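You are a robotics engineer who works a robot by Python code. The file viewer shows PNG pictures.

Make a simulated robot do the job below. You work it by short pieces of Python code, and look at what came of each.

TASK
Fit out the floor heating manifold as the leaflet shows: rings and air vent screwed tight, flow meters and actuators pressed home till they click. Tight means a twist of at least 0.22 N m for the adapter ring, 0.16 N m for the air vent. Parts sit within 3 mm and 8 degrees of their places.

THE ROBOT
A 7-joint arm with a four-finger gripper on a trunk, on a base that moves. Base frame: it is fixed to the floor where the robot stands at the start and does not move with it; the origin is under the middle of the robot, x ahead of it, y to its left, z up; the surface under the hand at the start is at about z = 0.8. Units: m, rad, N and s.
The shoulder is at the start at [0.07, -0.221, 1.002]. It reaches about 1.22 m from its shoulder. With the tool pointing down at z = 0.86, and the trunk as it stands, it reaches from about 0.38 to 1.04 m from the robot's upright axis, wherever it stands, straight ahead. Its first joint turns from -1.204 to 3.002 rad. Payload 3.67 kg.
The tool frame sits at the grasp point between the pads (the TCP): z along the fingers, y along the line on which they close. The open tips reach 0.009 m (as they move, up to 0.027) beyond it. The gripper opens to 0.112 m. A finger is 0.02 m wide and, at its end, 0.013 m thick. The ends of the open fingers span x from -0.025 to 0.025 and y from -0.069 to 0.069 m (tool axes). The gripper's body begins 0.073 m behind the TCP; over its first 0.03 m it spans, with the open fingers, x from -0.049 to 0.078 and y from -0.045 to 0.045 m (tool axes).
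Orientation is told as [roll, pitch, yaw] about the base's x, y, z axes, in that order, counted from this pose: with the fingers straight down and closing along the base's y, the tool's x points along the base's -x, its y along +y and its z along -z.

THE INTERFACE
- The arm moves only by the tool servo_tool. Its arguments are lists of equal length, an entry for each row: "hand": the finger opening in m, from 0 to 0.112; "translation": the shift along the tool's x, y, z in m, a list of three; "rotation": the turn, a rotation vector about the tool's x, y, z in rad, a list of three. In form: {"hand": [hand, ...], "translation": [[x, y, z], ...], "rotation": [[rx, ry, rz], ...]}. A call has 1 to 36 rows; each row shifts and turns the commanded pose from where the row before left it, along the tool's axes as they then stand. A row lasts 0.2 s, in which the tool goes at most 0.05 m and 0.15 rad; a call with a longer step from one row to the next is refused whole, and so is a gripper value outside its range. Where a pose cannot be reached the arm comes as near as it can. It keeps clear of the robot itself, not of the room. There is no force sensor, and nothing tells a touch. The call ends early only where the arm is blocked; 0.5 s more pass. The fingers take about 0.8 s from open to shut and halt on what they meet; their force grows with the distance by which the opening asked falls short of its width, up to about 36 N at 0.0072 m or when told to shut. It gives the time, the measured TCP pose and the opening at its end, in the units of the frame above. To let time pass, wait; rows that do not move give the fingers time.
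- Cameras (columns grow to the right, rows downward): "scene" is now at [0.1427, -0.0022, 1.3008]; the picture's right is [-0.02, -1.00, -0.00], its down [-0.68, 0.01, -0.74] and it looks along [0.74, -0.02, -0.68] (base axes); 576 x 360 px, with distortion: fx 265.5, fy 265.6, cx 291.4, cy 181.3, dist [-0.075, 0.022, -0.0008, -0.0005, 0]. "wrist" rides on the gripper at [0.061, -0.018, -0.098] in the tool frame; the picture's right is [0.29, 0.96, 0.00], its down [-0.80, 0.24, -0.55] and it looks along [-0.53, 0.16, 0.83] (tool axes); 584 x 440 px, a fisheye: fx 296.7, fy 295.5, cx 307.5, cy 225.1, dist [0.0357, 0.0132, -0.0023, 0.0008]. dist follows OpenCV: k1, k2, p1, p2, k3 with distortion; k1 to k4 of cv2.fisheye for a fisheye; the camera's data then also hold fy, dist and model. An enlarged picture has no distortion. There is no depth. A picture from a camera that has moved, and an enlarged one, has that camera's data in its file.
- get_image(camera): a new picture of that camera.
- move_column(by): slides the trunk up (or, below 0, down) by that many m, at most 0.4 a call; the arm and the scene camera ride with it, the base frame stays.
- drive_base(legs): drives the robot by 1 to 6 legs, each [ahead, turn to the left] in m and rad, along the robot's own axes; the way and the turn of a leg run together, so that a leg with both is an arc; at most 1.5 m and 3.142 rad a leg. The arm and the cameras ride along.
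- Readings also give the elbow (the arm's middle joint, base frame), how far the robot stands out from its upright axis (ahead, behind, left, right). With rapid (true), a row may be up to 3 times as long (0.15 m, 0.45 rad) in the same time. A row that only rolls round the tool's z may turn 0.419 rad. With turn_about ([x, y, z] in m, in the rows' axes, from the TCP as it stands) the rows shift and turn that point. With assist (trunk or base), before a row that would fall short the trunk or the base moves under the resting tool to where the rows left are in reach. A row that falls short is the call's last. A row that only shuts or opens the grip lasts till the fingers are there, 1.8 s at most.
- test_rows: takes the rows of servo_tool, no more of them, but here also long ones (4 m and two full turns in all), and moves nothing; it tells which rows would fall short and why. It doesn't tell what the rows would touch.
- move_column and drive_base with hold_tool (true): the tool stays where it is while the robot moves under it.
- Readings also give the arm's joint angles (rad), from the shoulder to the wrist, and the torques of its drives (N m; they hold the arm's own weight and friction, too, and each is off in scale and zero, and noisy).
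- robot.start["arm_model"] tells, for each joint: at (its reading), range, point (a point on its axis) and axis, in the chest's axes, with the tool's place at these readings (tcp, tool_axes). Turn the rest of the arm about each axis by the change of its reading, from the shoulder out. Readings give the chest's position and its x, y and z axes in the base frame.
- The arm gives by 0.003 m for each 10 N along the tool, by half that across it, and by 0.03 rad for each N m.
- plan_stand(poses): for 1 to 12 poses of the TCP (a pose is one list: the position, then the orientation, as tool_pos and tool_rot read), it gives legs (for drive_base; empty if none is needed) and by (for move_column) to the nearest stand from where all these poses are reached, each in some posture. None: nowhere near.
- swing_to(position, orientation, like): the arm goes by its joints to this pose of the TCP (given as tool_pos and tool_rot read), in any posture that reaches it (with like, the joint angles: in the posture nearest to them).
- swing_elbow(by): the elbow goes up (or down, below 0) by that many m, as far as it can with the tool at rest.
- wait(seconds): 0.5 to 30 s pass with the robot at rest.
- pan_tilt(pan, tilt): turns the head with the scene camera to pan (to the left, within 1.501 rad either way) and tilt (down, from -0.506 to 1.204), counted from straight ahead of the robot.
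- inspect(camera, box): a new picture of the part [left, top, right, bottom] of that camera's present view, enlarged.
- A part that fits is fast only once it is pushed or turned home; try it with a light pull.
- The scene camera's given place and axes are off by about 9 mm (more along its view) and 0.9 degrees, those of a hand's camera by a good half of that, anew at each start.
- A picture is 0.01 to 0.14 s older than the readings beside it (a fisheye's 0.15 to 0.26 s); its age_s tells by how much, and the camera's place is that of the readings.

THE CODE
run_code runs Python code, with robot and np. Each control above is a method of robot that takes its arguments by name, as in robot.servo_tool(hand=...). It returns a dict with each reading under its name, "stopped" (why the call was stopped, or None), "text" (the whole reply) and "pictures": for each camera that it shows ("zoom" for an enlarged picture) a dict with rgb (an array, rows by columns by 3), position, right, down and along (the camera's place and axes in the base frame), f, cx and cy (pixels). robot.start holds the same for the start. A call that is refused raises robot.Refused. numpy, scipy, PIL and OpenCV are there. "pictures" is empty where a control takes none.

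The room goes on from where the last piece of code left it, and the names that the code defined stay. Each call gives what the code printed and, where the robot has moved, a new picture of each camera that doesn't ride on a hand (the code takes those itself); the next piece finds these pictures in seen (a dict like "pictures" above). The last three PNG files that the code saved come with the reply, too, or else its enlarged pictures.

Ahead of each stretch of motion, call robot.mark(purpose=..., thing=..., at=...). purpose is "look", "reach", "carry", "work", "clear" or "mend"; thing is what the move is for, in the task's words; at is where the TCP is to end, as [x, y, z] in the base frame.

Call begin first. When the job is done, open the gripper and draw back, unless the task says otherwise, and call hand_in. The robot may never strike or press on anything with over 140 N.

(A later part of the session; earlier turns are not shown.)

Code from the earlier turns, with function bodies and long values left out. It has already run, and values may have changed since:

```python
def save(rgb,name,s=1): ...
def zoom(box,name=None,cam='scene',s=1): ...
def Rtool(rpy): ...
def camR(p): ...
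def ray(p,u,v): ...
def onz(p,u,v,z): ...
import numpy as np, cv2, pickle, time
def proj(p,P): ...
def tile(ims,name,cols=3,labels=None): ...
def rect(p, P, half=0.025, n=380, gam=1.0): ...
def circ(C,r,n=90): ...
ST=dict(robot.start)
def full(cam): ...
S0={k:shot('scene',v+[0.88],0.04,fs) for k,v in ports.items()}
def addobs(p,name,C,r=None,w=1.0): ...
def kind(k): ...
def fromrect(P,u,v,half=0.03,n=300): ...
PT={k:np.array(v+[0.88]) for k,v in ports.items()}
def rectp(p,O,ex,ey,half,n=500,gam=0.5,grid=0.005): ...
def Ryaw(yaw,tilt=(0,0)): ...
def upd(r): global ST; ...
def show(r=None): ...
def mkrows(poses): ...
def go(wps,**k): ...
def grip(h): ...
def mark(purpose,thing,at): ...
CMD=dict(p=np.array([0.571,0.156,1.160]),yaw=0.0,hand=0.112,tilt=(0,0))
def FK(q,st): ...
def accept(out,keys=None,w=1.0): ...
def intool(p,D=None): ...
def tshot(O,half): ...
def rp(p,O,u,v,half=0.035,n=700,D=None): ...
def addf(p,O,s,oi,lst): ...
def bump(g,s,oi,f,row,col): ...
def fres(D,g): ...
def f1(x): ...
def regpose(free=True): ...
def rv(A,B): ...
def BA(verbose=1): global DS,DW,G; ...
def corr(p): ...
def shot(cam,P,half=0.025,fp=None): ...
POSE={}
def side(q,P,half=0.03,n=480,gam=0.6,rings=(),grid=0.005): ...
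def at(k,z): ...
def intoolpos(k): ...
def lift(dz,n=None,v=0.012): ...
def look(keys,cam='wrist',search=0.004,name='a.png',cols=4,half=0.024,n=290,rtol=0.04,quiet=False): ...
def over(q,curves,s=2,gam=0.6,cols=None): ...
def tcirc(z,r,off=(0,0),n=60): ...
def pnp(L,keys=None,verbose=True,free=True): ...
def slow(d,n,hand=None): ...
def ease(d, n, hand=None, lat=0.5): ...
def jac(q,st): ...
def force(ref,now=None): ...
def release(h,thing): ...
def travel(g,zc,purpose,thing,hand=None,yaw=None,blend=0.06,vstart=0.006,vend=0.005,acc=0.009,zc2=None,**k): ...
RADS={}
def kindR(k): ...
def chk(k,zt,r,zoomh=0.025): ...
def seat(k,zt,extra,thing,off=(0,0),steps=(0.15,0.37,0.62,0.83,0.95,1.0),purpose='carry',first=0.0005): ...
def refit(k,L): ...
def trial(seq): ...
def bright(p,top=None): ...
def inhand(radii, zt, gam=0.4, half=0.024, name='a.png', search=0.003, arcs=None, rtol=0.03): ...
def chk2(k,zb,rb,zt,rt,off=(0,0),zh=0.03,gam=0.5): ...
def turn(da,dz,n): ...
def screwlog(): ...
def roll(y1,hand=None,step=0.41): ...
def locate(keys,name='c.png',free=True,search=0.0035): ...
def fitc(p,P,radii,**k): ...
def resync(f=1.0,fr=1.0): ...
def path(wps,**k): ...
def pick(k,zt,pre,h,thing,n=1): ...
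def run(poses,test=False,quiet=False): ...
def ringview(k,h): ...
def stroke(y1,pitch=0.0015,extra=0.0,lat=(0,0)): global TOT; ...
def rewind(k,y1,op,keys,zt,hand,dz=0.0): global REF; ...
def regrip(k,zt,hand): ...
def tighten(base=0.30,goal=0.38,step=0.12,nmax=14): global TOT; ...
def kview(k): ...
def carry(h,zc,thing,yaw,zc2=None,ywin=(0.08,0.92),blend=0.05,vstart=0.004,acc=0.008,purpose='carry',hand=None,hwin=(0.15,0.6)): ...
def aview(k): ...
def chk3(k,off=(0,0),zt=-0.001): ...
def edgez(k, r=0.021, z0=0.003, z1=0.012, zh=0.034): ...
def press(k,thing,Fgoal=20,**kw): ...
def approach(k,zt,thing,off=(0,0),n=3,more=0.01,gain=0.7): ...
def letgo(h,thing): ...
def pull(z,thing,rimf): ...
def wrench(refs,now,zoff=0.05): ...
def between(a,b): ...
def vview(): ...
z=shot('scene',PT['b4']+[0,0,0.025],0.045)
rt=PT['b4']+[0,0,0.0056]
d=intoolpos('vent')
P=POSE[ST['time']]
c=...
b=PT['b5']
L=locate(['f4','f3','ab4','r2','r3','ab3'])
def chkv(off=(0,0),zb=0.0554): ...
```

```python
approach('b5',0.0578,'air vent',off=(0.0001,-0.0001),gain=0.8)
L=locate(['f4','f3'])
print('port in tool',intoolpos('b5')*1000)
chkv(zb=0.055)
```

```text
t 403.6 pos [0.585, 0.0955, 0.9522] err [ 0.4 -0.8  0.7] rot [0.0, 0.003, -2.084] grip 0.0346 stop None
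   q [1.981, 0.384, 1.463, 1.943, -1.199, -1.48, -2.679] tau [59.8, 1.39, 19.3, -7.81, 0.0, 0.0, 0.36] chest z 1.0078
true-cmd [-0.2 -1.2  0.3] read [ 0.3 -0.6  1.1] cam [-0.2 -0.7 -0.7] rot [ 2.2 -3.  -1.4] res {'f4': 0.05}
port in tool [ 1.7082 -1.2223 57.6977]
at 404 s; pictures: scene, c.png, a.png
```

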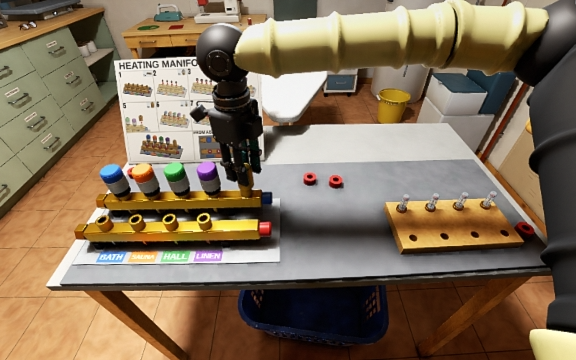

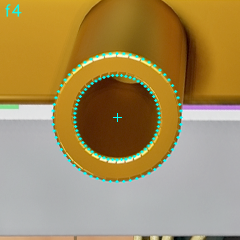

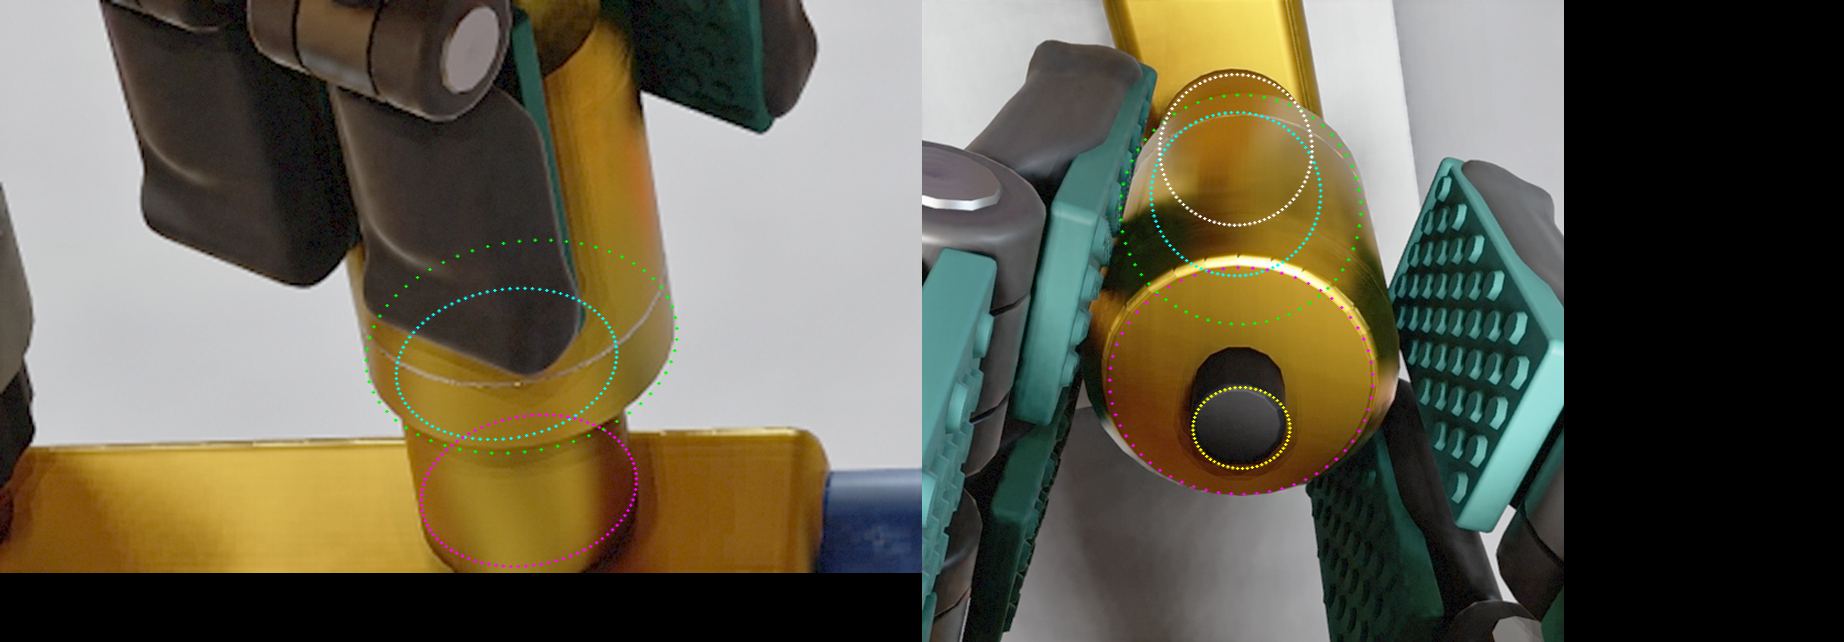

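```python
REF=seat('b5',0.0515,0.0,'air vent',off=(0.0003,-0.0003),steps=(0.3,0.7,1.0))
L=locate(['f4','f3'],free=False)
print('port in tool',intoolpos('b5')*1000,force(REF))
chkv(zb=0.0548)
```

```text
seat corr [-0.1  1.7 -6.2]
t 405.2 pos [0.5833, 0.0965, 0.9439] err [-1.2 -1.5 -1.4] rot [-0.004, 0.001, -2.083] grip 0.0346 stop None
   q [1.976, 0.38, 1.454, 1.944, -1.206, -1.47, -2.674] tau [61.69, 0.98, 18.95, -8.83, -0.69, -0.29, 0.34] chest z 1.0078
force [-2.4  1.1 -2. ]
true-cmd [-0.9 -0.8 -1.7] read [-1.2 -1.5 -1.4] cam [-0.7 -1.  -2. ] rot [ 4.  -1.1 -0.5] res {'f4': 0.03}
port in tool [ 0.2864  0.6669 49.5026] [-2.1  0.3 -2.7]
at 406 s; pictures: scene, c.png, a.png
```

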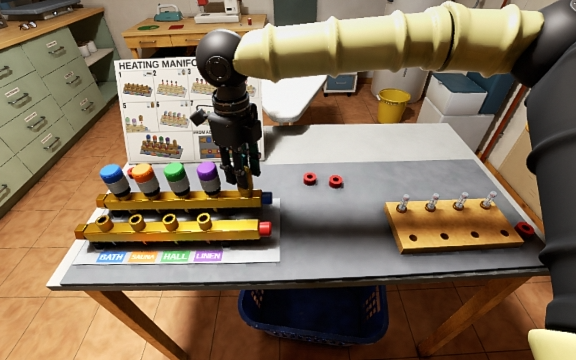

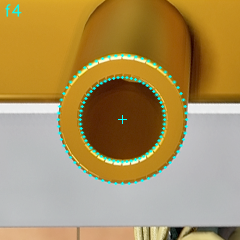

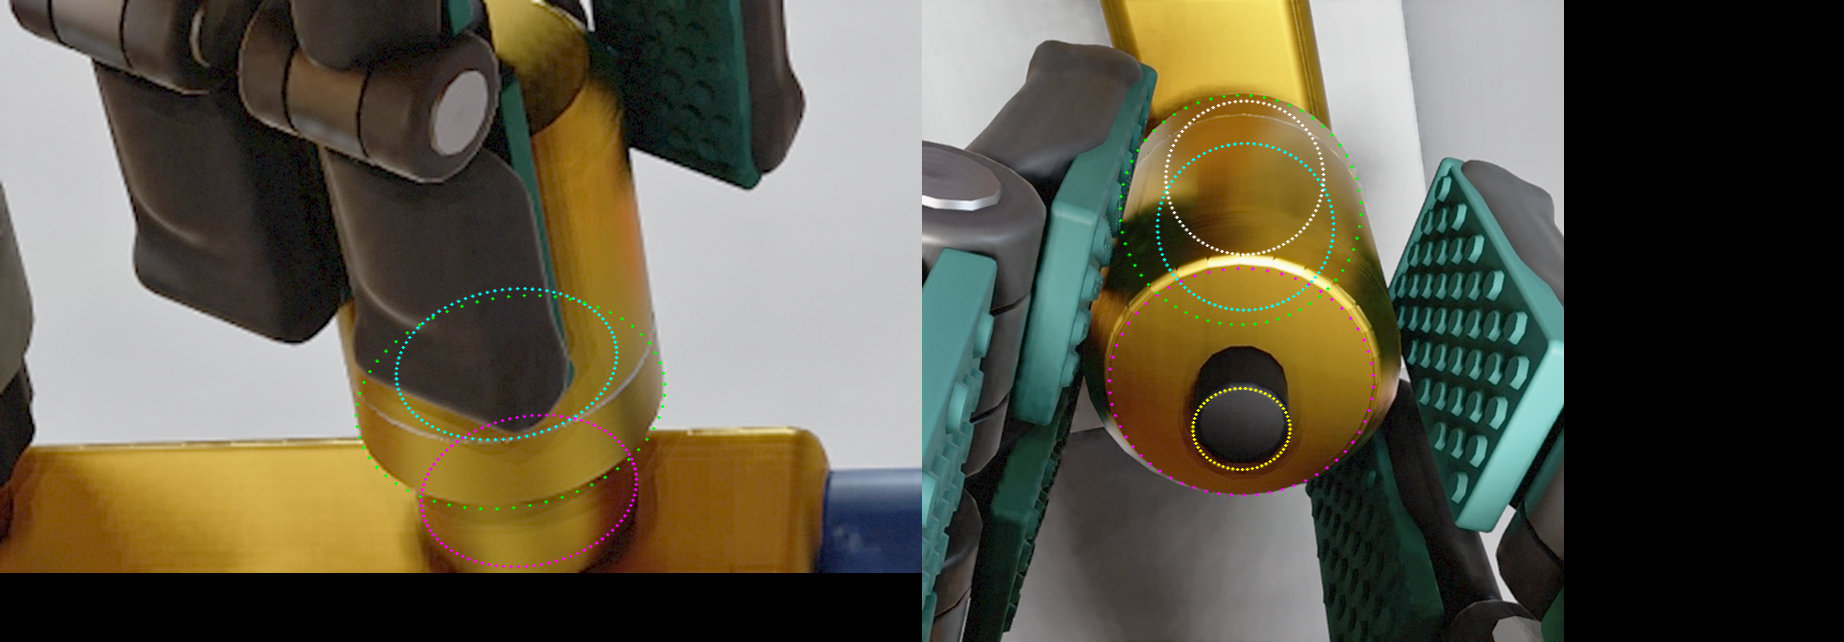

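```python
mark('work','air vent',CMD['p']-[0,0,0.006])
def ventrim(): return edgez('b5',r=0.0176,z0=-0.012,z1=0.0)
print(ventrim())
for i in range(4):
    run(slow([0,0,-0.0018],1),quiet=True); F=force(REF); print(F,ST['tool_pos'],ventrim())
    if F[2]>4: break
L=locate(['f4','f3'],free=False)
print('port in tool',intoolpos('b5')*1000,force(REF),ventrim())
chkv(zb=0.0548)
```

```text
-5.7
[0.7 1.  4.3] [0.5833, 0.0965, 0.9439] -5.8
true-cmd [-1.  -0.8  0.1] read [-1.2 -1.5  0.4] cam [-0.8 -1.  -0.2] rot [ 4.5 -1.5 -0.5] res {'f4': 0.03}
port in tool [ 0.2822  0.6663 49.4759] [-1.1  0.9  3.7] -5.8
at 407 s; pictures: scene, c.png, a.png
```

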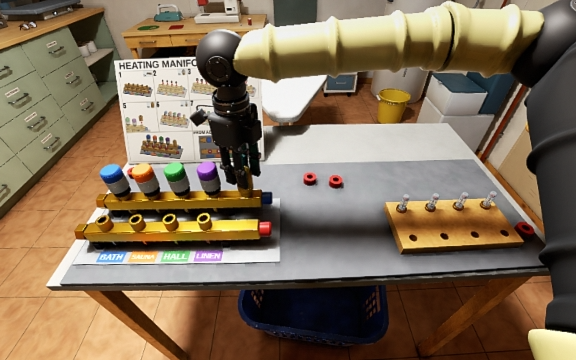

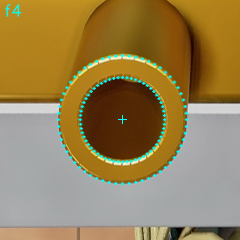

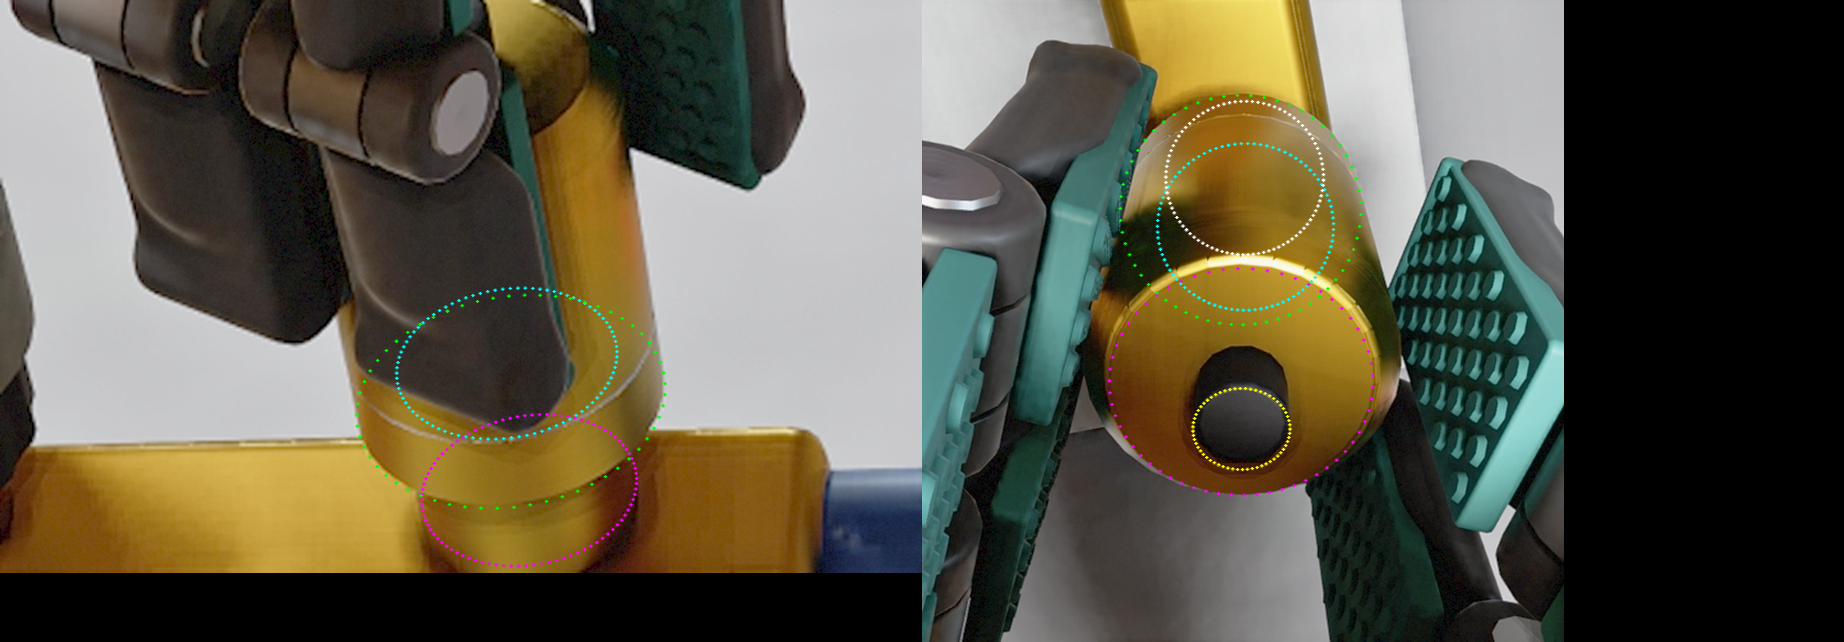

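```python
TOT=0; CMD['hand']=0.031
stroke(1.6,extra=0.0008); print(ventrim())
if ST['joint torques'][6]<0.5: stroke(-1.35); print(ventrim())
z=shot('scene',PT['b5']+[0,0,0.008],0.034); save(255*(z['rgb']/255.)**0.6,'a.png',1.3)
```

```text
total 149 cmdz 0.9421 F [-2.4  2.1  8.6] [0.5844, 0.0969, 0.9419] yawerr -0.004 t7 0.23 q7 -0.232 0.0346
-6.5
total 318 cmdz 0.9414 F [-11.3   8.9   1.8] [0.5841, 0.0966, 0.9421] yawerr -0.001 t7 0.33 q7 2.068 0.0338
-7.1
at 411 s; pictures: scene, a.png
```

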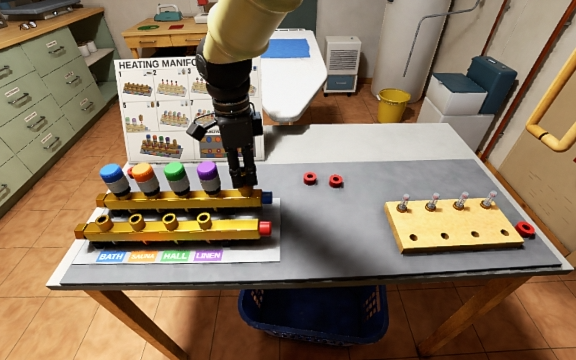

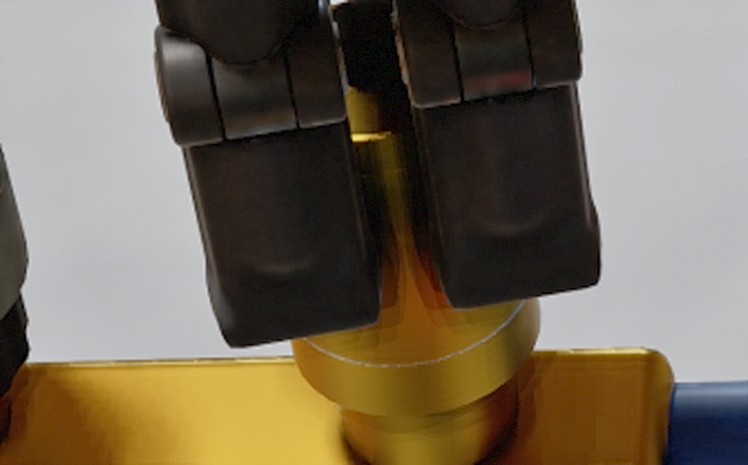

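```python
def vtop():
    r=ventrim(); PT['vt']=PT['b5']+[0,0,r/1000+0.0503]; RADS['vt']=[0.0144]; return r
vtop()
L=rewind('b5',4.2,0.045,['f4','vt'],0.048,0.030,dz=0.0015)
regrip('b5',0.0485,0.030)
stroke(1.4,extra=0.0003); print(ventrim())
if ST['joint torques'][6]<0.5: stroke(-1.35); print(ventrim())
```

```text
true-cmd [ 0.2 -0.9  0.2] read [ 0.6 -2.4  0.2] cam [-0.7 -2.1 -0. ] rot [-1.6 -0.6 -1.9] res {'f4': 0.05, 'vt': 0.01}
port in tool [ 0.1  -0.53 48.9 ]
regrip corr [-0.4  0.3  0. ]
0.0345 [-0.6  1.5 -0.7]
total 478 cmdz 0.9419 F [-3.9 -2.2  8. ] [0.5834, 0.0979, 0.9416] yawerr -0.004 t7 0.24 q7 -0.047 0.0345
-7.7
total 636 cmdz 0.9413 F [-12.2   5.3  -0.2] [0.585, 0.097, 0.9402] yawerr -0.004 t7 0.26 q7 2.105 0.0345
-8.4
at 420 s; pictures: scene, c.png
```

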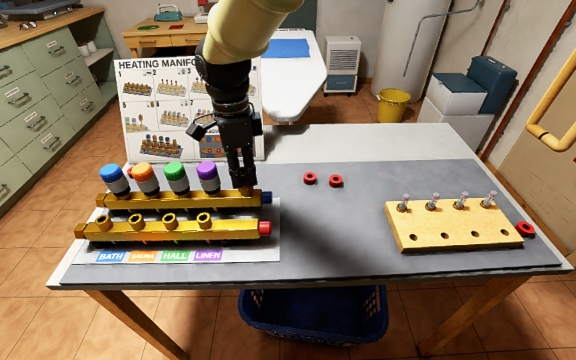

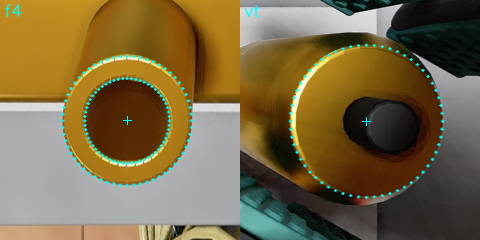

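```python
vtop()
L=rewind('b5',4.2,0.045,['f4','vt'],0.047,0.030,dz=0.0005)
regrip('b5',0.0475,0.030)
for tgt in (730,820,910,954):
    stroke(CMD['yaw']-np.radians(tgt)+TOT); print(ventrim())
    if ST['joint torques'][6]>0.45: break
```

```text
true-cmd [-0.  -0.6 -0.8] read [ 0.5 -1.  -1.9] cam [-1.5 -0.7 -0.7] rot [ 2.6 -0.8  0.9] res {'f4': 0.06, 'vt': 0.07}
port in tool [-0.38  0.5  46.83]
regrip corr [ 0.3 -0.6  0. ]
0.0346 [-1.8  1.5 -7. ]
total 730 cmdz 0.9414 F [-3.4  4.3 -4.5] [0.5842, 0.0966, 0.9402] yawerr -0.0 t7 0.27 q7 -1.105 0.0346
-8.9
total 820 cmdz 0.941 F [-6.   5.2  0.6] [0.5841, 0.0966, 0.9398] yawerr -0.004 t7 0.3 q7 0.325 0.0346
-9.2
total 910 cmdz 0.9406 F [-13.5  10.3  -2.9] [0.5845, 0.0961, 0.9389] yawerr -0.007 t7 0.38 q7 1.592 0.0346
-9.7
total 954 cmdz 0.9405 F [-12.1   8.1  -2.7] [0.5845, 0.0963, 0.9387] yawerr -0.001 t7 0.35 q7 2.119 0.0346
-9.7
at 431 s; pictures: scene, c.png
```

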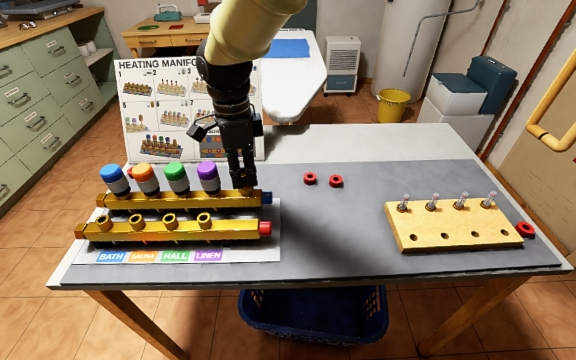

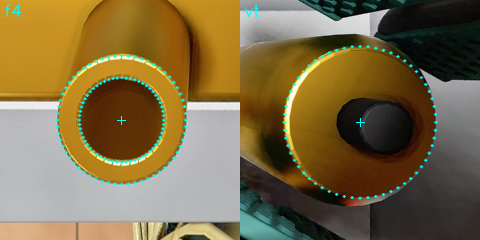

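```python
vtop()
L=rewind('b5',2.6,0.045,['f4','vt'],0.046,0.030,dz=0.0005)
regrip('b5',0.0465,0.030)
stroke(CMD['yaw']-np.radians(1078)+TOT); print(ventrim())
if ST['joint torques'][6]<0.68: print(tighten(goal=0.38,step=0.09))
upd(robot.wait(seconds=0.5)); print(ST['joint torques'][6],ventrim())
```

```text
true-cmd [ 0.  -1.9 -0.5] read [ 0.2 -1.4  0.2] cam [-1.3 -3.5 -1.1] rot [-2.1 -1.4 -1.6] res {'f4': 0.06, 'vt': 0.05}
port in tool [-0.91 -1.34 46.25]
regrip corr [-0.1  1.6  0. ]
0.0346 [-0.6 -2.3  3.8]
total 1078 cmdz 0.9404 F [-1.5  0.6  3.1] [0.5846, 0.096, 0.9389] yawerr 0.003 t7 0.56 q7 0.794 0.0341
-10.3
1083 t7 0.3 yawerr 0.011 0.9389 0.0341
1088 t7 0.45 yawerr 0.009 0.9389 0.0344
True
0.76 -10.3
at 439 s; pictures: scene, c.png
```

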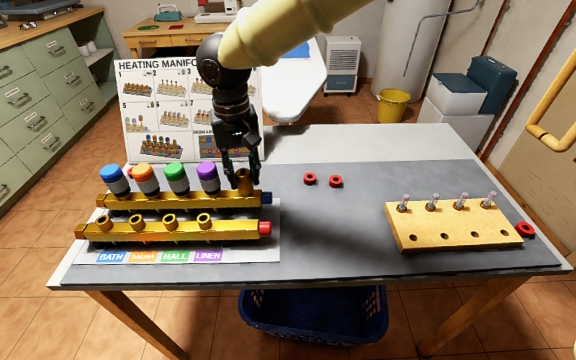

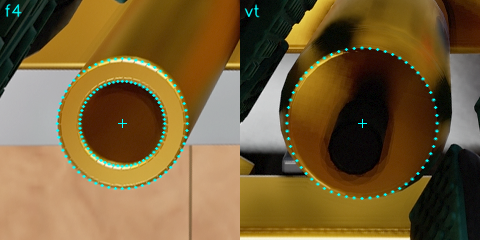

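```python
letgo(0.046,'air vent')
ims=[];vs=[]
for i,k in enumerate(['m1','m2','m3','m4']):
    q=corr(S0[k]); P=np.array([0.555+0.0004*i,-0.2612-0.07*i,0.8395])
    C,r,v=fitc(q,P,[0.0123],search=0.002,rtol=0.03,n=300,half=0.022); print(k,C,r); PT[k]=C; vs.append(v); RADS[k]=[0.0123]
    if i in(0,3): ims.append(side(q,[C[0],C[1],0.858],half=0.035,n=600,rings=[(0.0123,0.8395),(0.0123,0.8355),(0.0075,0.8395),(0.0055,0.8795)]))
tile(vs,'b.png',4); tile(ims,'a.png',2)
```

```text
m1 [ 0.5546 -0.2624  0.8395] [0.0117]
m2 [ 0.5551 -0.3327  0.8395] [0.0118]
m3 [ 0.5552 -0.4028  0.8395] [0.0118]
m4 [ 0.5558 -0.4731  0.8395] [0.0118]
at 441 s; pictures: scene, b.png, a.png
```

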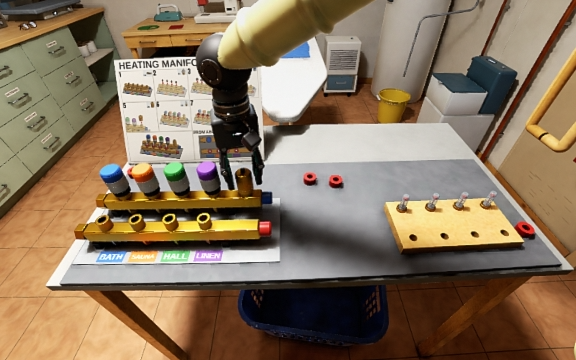

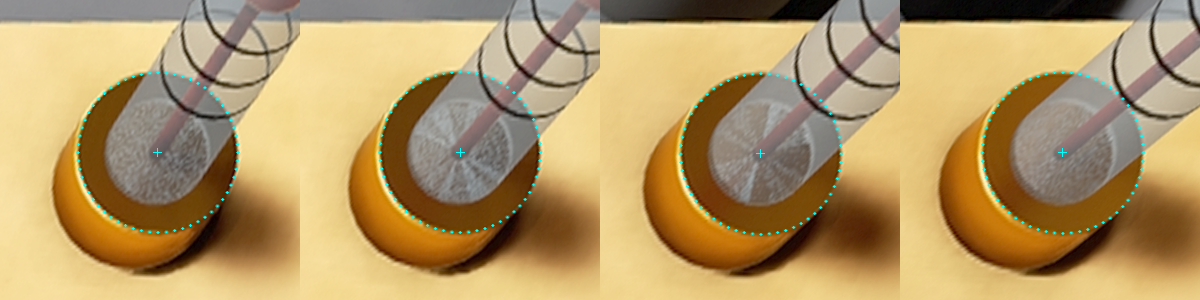

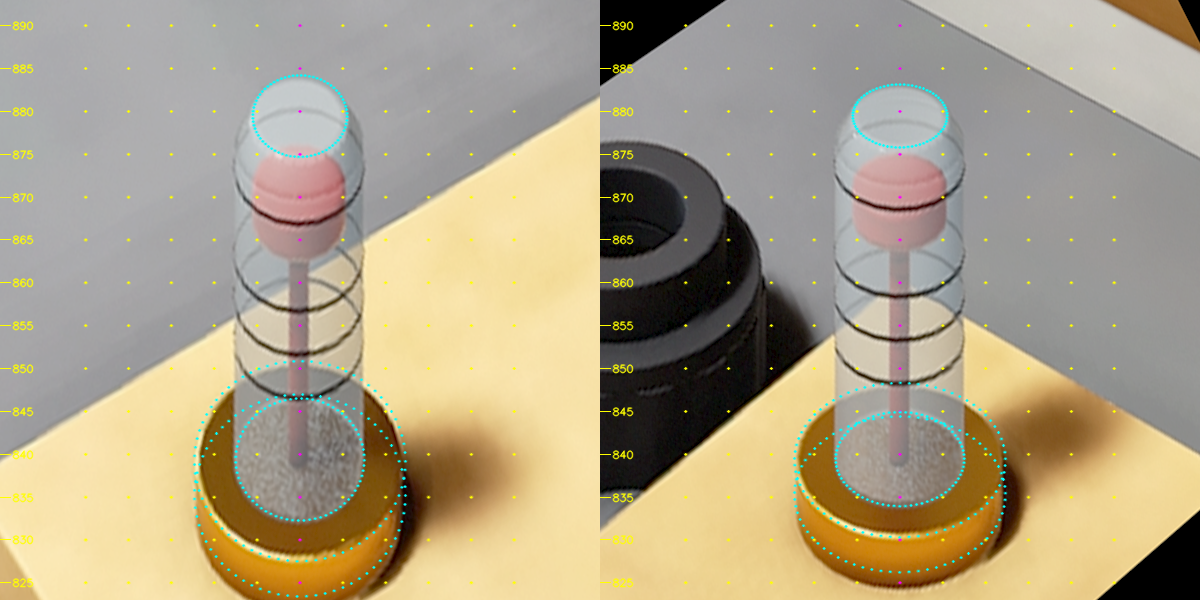

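```python
for k in ['m1','m2','m3','m4']:
    q=corr(S0[k]); o=q['position']; PT[k]=o+(PT[k]-o)*(0.8413-o[2])/(PT[k][2]-o[2]); RADS[k]=[0.0118]; print(PT[k])
k='m1'
carry([PT[k][0],PT[k][1]+0.0005,0.876],1.0,'flow meter',0.0,zc2=0.975,purpose='reach',hand=0.038,blend=0.04,vstart=0.006,acc=0.009,hwin=(0.25,0.6))
L=locate(['m1','m2','m3','m4'],search=0.005)
print(intoolpos(k)*1000,{k:L[k][3] for k in L})
def mview(k):
    z=tshot([0,0,0.016],0.028); rt=PT[k]
    return over(corr(z),[circ(rt,0.0118),circ(rt,0.0075),circ(rt+[0,0,0.036],0.0075),circ(rt-[0,0,0.006],0.012)],1.2,0.6)
z=shot('scene',PT['b5']+[0,0,0.02],0.045); rt=PT['b5']+[0,0,-0.01]
tile([mview(k),over(corr(z),[circ(rt,0.0176),circ(rt+[0,0,0.05],0.0144)],1.3,0.5)],'a.png',2)
```

```text
[ 0.553  -0.2613  0.8413]
[ 0.5535 -0.3314  0.8413]
[ 0.5536 -0.4012  0.8413]
[ 0.5542 -0.4712  0.8413]
15 every row is in reach
t 444.0 pos [0.556, -0.2622, 0.8769] err [ 3.  -1.4  0.9] rot [-0.002, 0.001, -0.001] grip 0.0385 stop None
   q [2.656, 0.785, 0.456, 2.255, -1.096, -1.042, 0.925] tau [37.94, -21.15, 12.03, -8.61, -0.05, -0.03, 0.32] chest z 1.0063
true-cmd [ 2.7 -0.3 -1.1] read [ 2.8  1.2 -0.4] cam [ 1.2 -1.  -1.7] rot [ 1.   2.8 -1.9] res {'m1': 0.13, 'm2': 2.06, 'm3': 0.2}
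[ 2.6324 -0.2748 33.6425] {'m1': array([0.0113]), 'm2': array([0.0118]), 'm3': array([0.0117])}
at 444 s; pictures: scene, c.png, a.png
```

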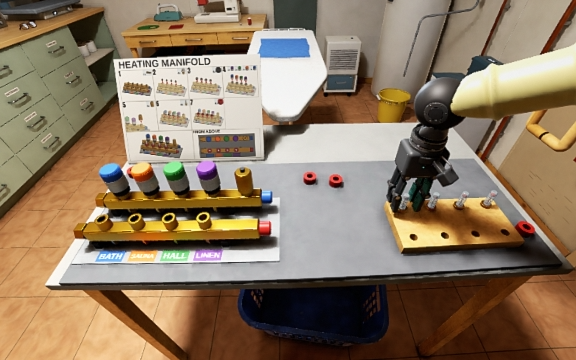

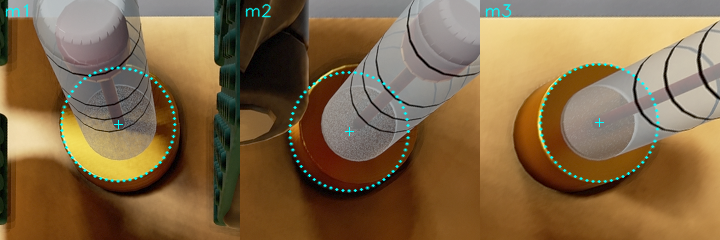

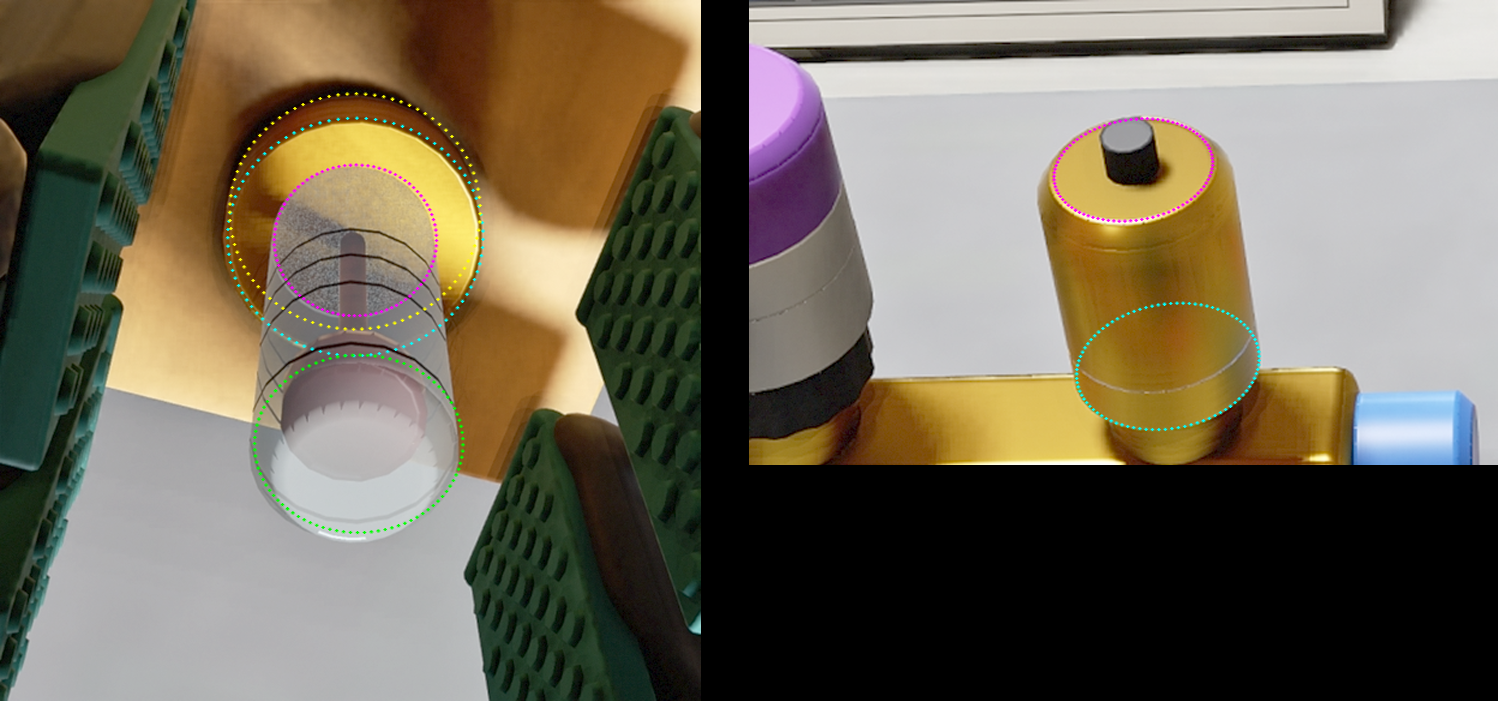

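```python
s=full('scene'); save(s['rgb'],'a.png',2); w=full('wrist'); save(w['rgb'],'b.png',1.5); save(mview('m1'),'c.png'); print(intoolpos('m1'), ST['joint angles'])
```

```text
[ 0.0026 -0.0003  0.0336] [2.656, 0.785, 0.456, 2.255, -1.096, -1.04, 0.925]
at 444 s; pictures: a.png, b.png, c.png
```

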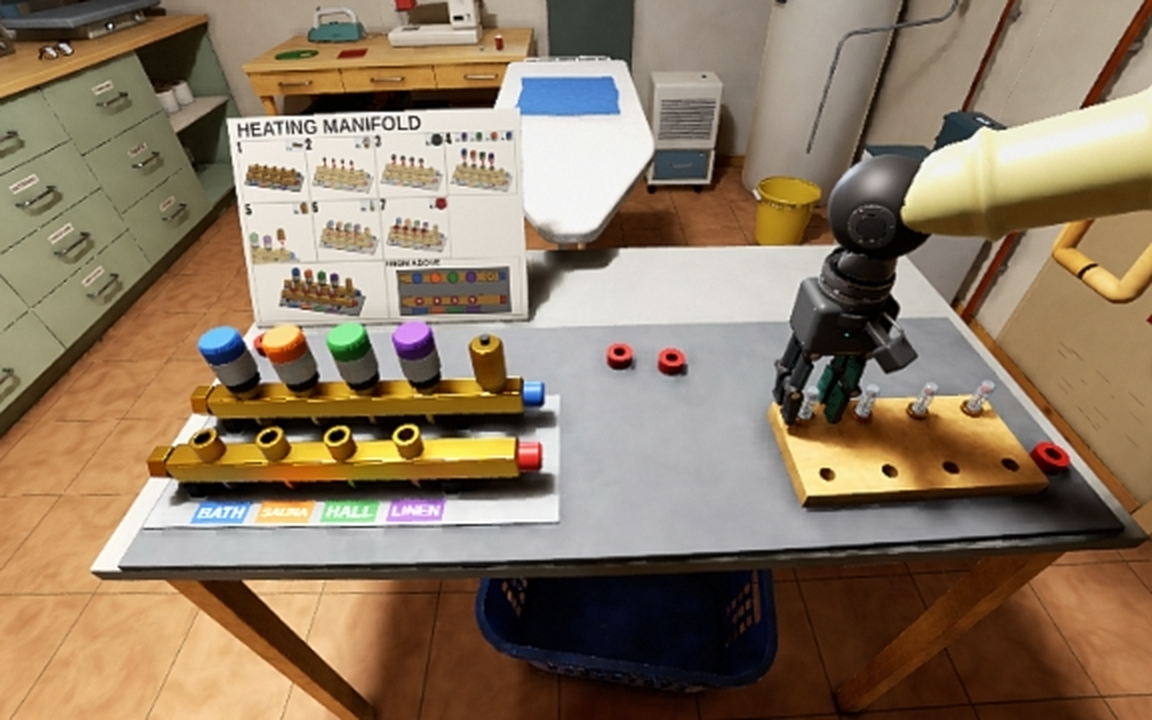

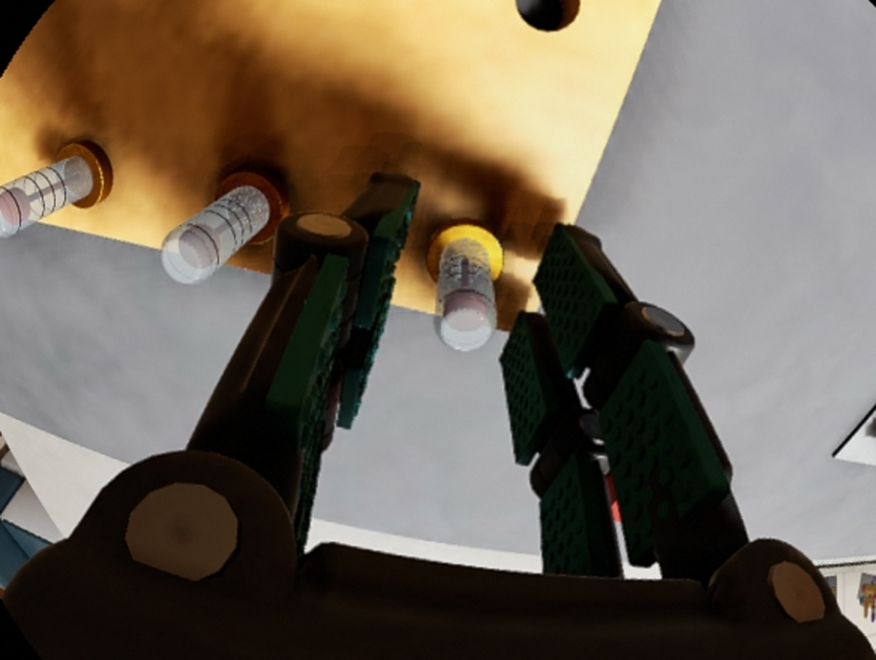

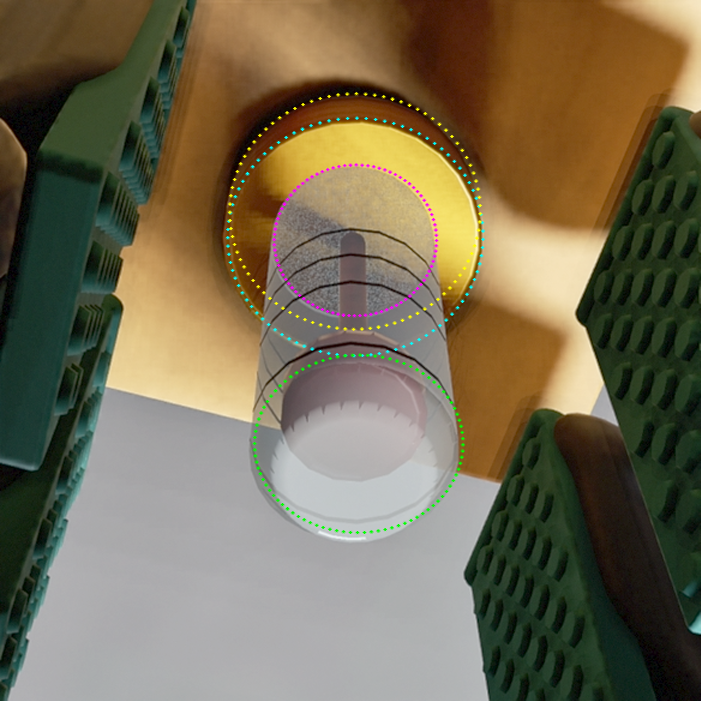

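```python
resync(0.4,0.7)
def pick2(k,zt,pre,h,thing,n=2,gain=0.85):
    P=POSE[ST['time']]; d=PT[k]-(P['p']+P['R']@[0,0,zt]); d[:2]*=gain; p=CMD['p'].copy(); g=p+d; h0=CMD['hand']
    print('pick corr',np.round(d*1000,1)); mark('reach',thing,g); t0=np.array(CMD['tilt'])
    run([(p+d*(i+1)/n,CMD['yaw'],h0+(pre-h0)*(i+1)/n,tuple(t0*(1-(i+1)/n))) for i in range(n)]+[(g,CMD['yaw'],h,(0,0))])
pick2('m1',0.0285,0.021,0.006,'flow meter',n=2)
L=locate(['m1','m2']); print(intoolpos('m1')); save(mview('m1'),'a.png')
```

```text
pick corr [-2.3 -0.2 -5.1]
t 446.0 pos [0.5531, -0.2615, 0.8702] err [ 1.2 -0.3 -0.2] rot [0.0, 0.001, -0.001] grip 0.0105 stop None
   q [2.655, 0.785, 0.45, 2.264, -1.103, -1.031, 0.932] tau [38.78, -19.84, 12.07, -9.41, -0.04, -0.07, 0.24] chest z 1.0063
true-cmd [-0.8  0.1 -0.7] read [ 1.3 -0.7 -0.6] cam [-0.3  0.7 -0.2] rot [ 2.4  3.2 -0.2] res {'m1': 2.35, 'm2': 3.14}
[-0.002  -0.0003  0.0285]
at 446 s; pictures: scene, c.png, a.png
```

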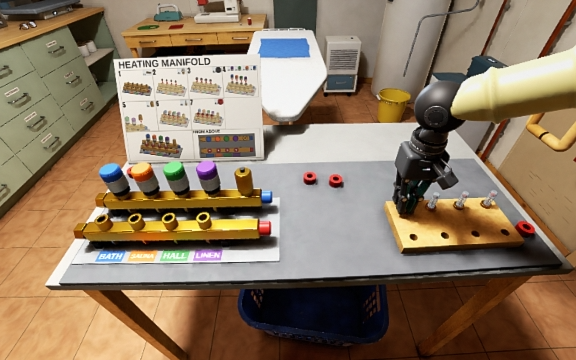

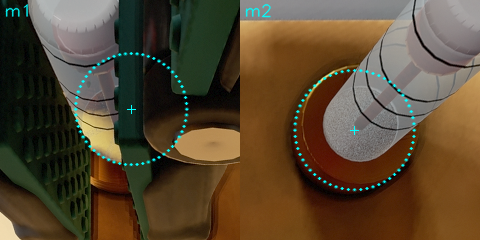

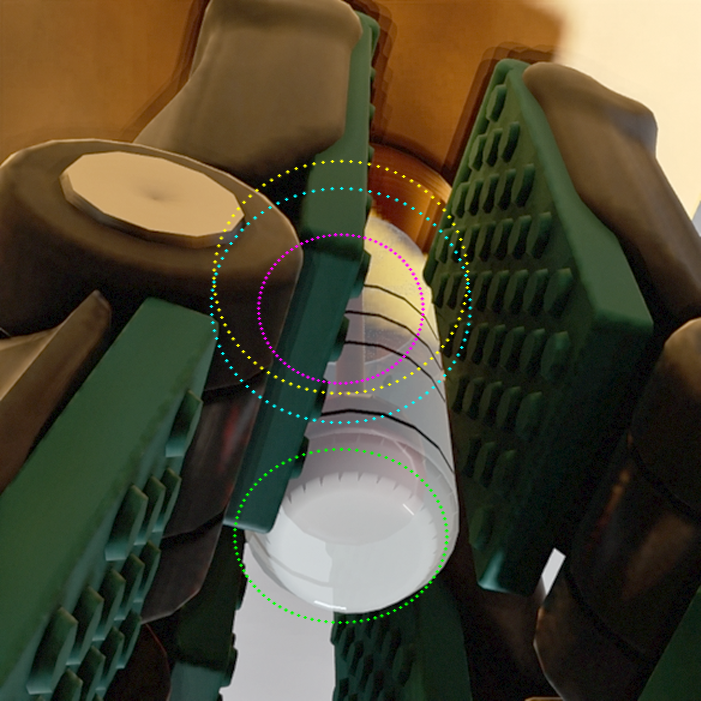

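```python
h=PT['f1']+[0,0,0.0345+0.032]
carry(h,1.0,'flow meter',0.0)
L=locate(['f1','f2','ab1','ab2']); print(intoolpos('f1'))
z=shot('scene',PT['f1']+[0,0,0.02],0.04)
a=over(corr(z),[circ(PT['f1'],0.0128),tcirc(0.0345,0.012),tcirc(0.0345+0.0174,0.0078),tcirc(0.0285,0.012)],1.3,0.6)
save(a,'a.png'); save(full('wrist')['rgb'],'b.png',1.5)
```

```text
22 every row is in reach
t 452.5 pos [0.4913, 0.3815, 0.96] err [-3.  -1.  -0.7] rot [0.0, 0.001, -0.001] grip 0.0105 stop None
   q [2.346, -0.236, 1.236, 1.578, -0.74, -1.166, 1.497] tau [48.4, 23.08, 11.79, -14.25, -0.16, -0.03, 0.24] chest z 1.0074
true-cmd [-2.7 -0.1 -0.5] read [-2.9 -1.  -0.7] cam [-4.1 -1.2 -0.8] rot [0.8 1.8 0.1] res {'f1': 0.24, 'f2': 0.33, 'ab1': 0.14, 'ab2': 0.37}
[-0.0028  0.0001  0.066 ]
at 453 s; pictures: scene, c.png, a.png, b.png
```

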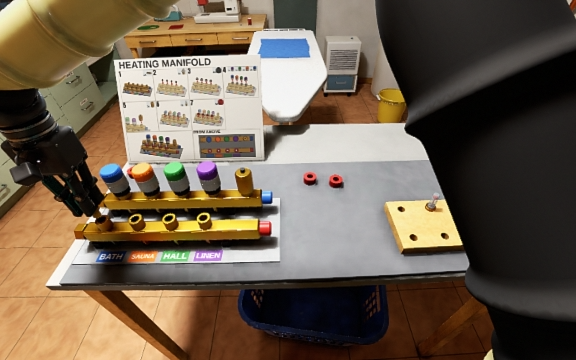

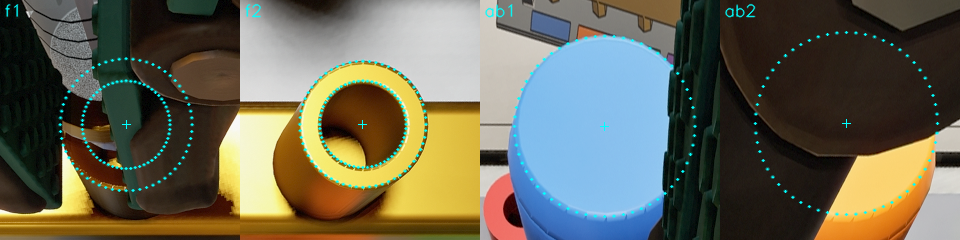

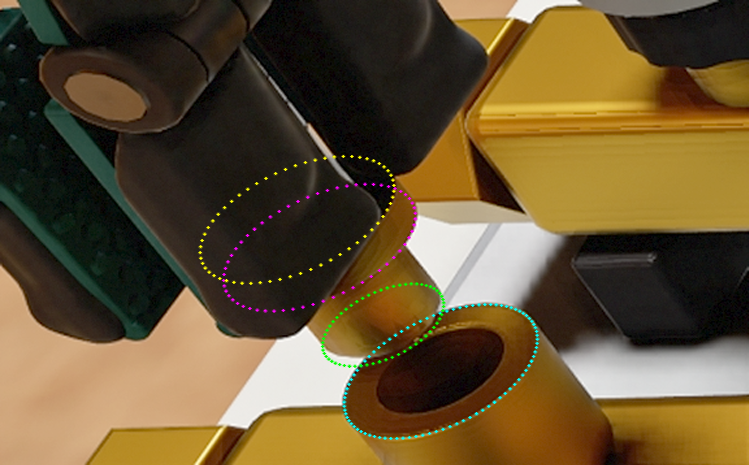

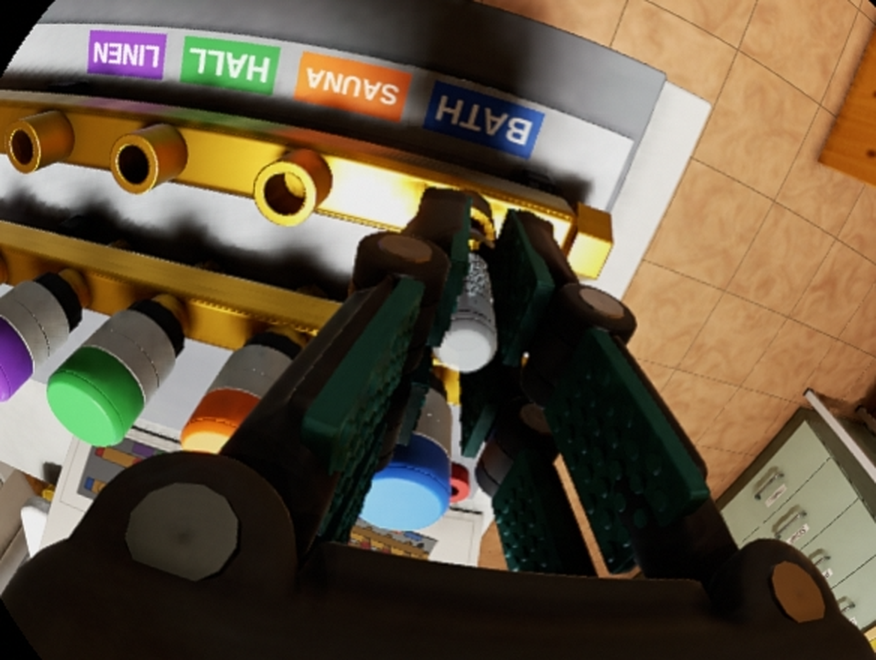

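```python
approach('f1',0.0555,'flow meter',gain=0.75,more=0.021)
L=locate(['f2','f3','ab1','ab3']); print(intoolpos('f1'))
def mchk(k):
    z=shot('scene',PT[k]+[0,0,0.008],0.028)
    a=over(corr(z),[circ(PT[k],0.0128),tcirc(0.0345,0.012),tcirc(0.0345+0.0165,0.0078),circ(PT[k],0.0083)],1.3,0.6)
    z=tshot([0,0,0.02],0.028)
    b=over(corr(z),[circ(PT[k],0.0128),tcirc(0.0345,0.012),tcirc(0.0285,0.0075),tcirc(0.0285-0.036,0.0075)],0.8,0.5)
    tile([a,b],'a.png',2)
mchk('f1')
```

```text
t 453.9 pos [0.4944, 0.3823, 0.9491] err [-0.6 -0.2 -0.9] rot [0.0, 0.001, -0.001] grip 0.0105 stop None
   q [2.334, -0.241, 1.229, 1.58, -0.752, -1.155, 1.501] tau [47.83, 23.05, 12.69, -14.18, 0.06, -0.09, 0.29] chest z 1.0069
true-cmd [-1.   0.8 -0.6] read [-0.8 -0.2 -0.9] cam [-2.   0.4  0.3] rot [ 1.1  1.3 -0. ] res {'f2': 0.22, 'f3': 0.16, 'ab1': 0.19, 'ab3': 0.32}
[-0.0003 -0.0009  0.0552]
at 454 s; pictures: scene, c.png, a.png
```

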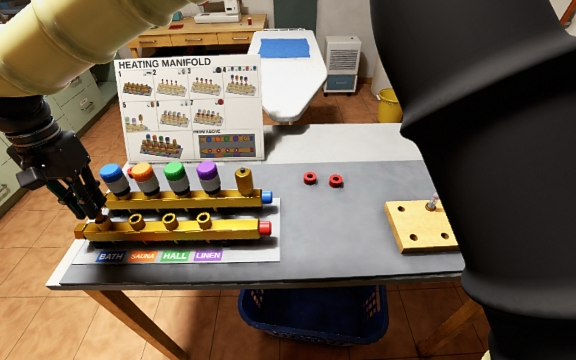

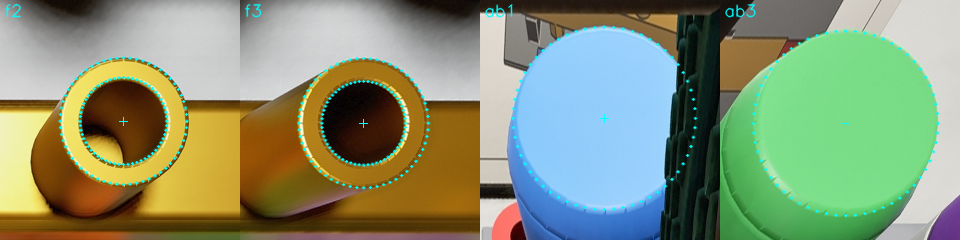

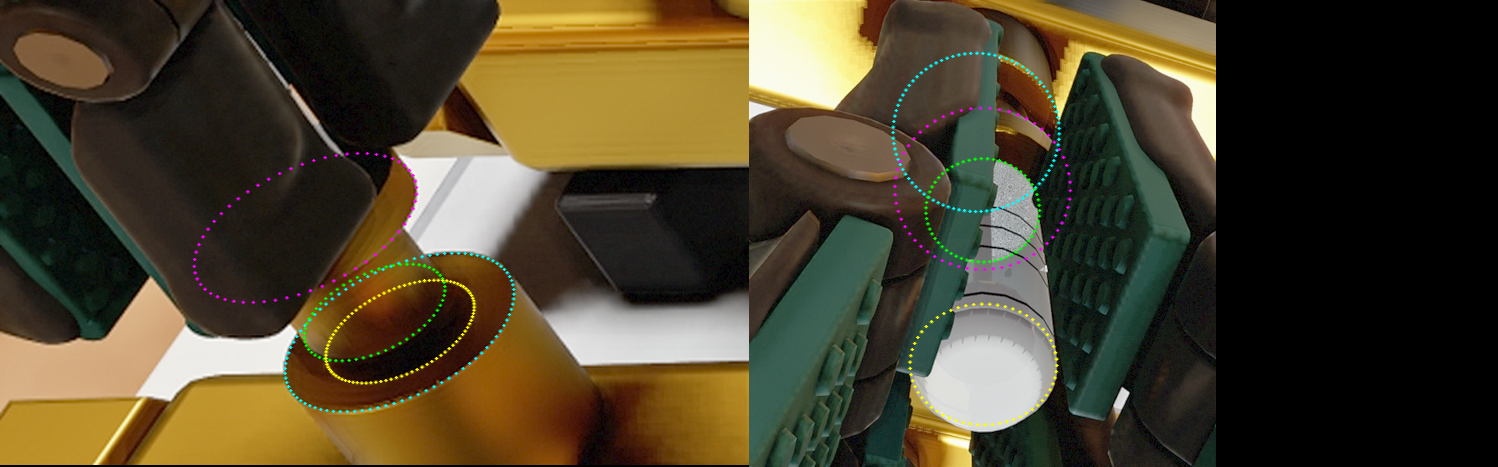

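```python
REF=seat('f1',0.0345,0.0,'flow meter',steps=(0.1,0.24,0.42,0.62,0.8,0.93,1.0))
L=locate(['f2','f3','ab1','ab3']); print(intoolpos('f1'),force(REF)); mchk('f1')
```

```text
seat corr [  0.3  -0.9 -20.7]
t 456.3 pos [0.496, 0.3824, 0.9293] err [0.7 0.8 0.1] rot [0.0, 0.003, -0.003] grip 0.0105 stop None
   q [2.314, -0.248, 1.211, 1.592, -0.768, -1.127, 1.51] tau [46.09, 21.47, 10.06, -14.23, -0.63, -0.06, 0.23] chest z 1.0077
force [-3.  -0.3  5.5]
true-cmd [-0.5  1.1  1.7] read [0.7 0.8 0.1] cam [-0.9  1.4  0.9] rot [ 2.6  5.3 -0.4] res {'f2': 0.12, 'f3': 0.11, 'ab1': 0.64}
[ 0.0004 -0.0003  0.0367] [-4.   0.2  5.2]
at 457 s; pictures: scene, c.png, a.png
```

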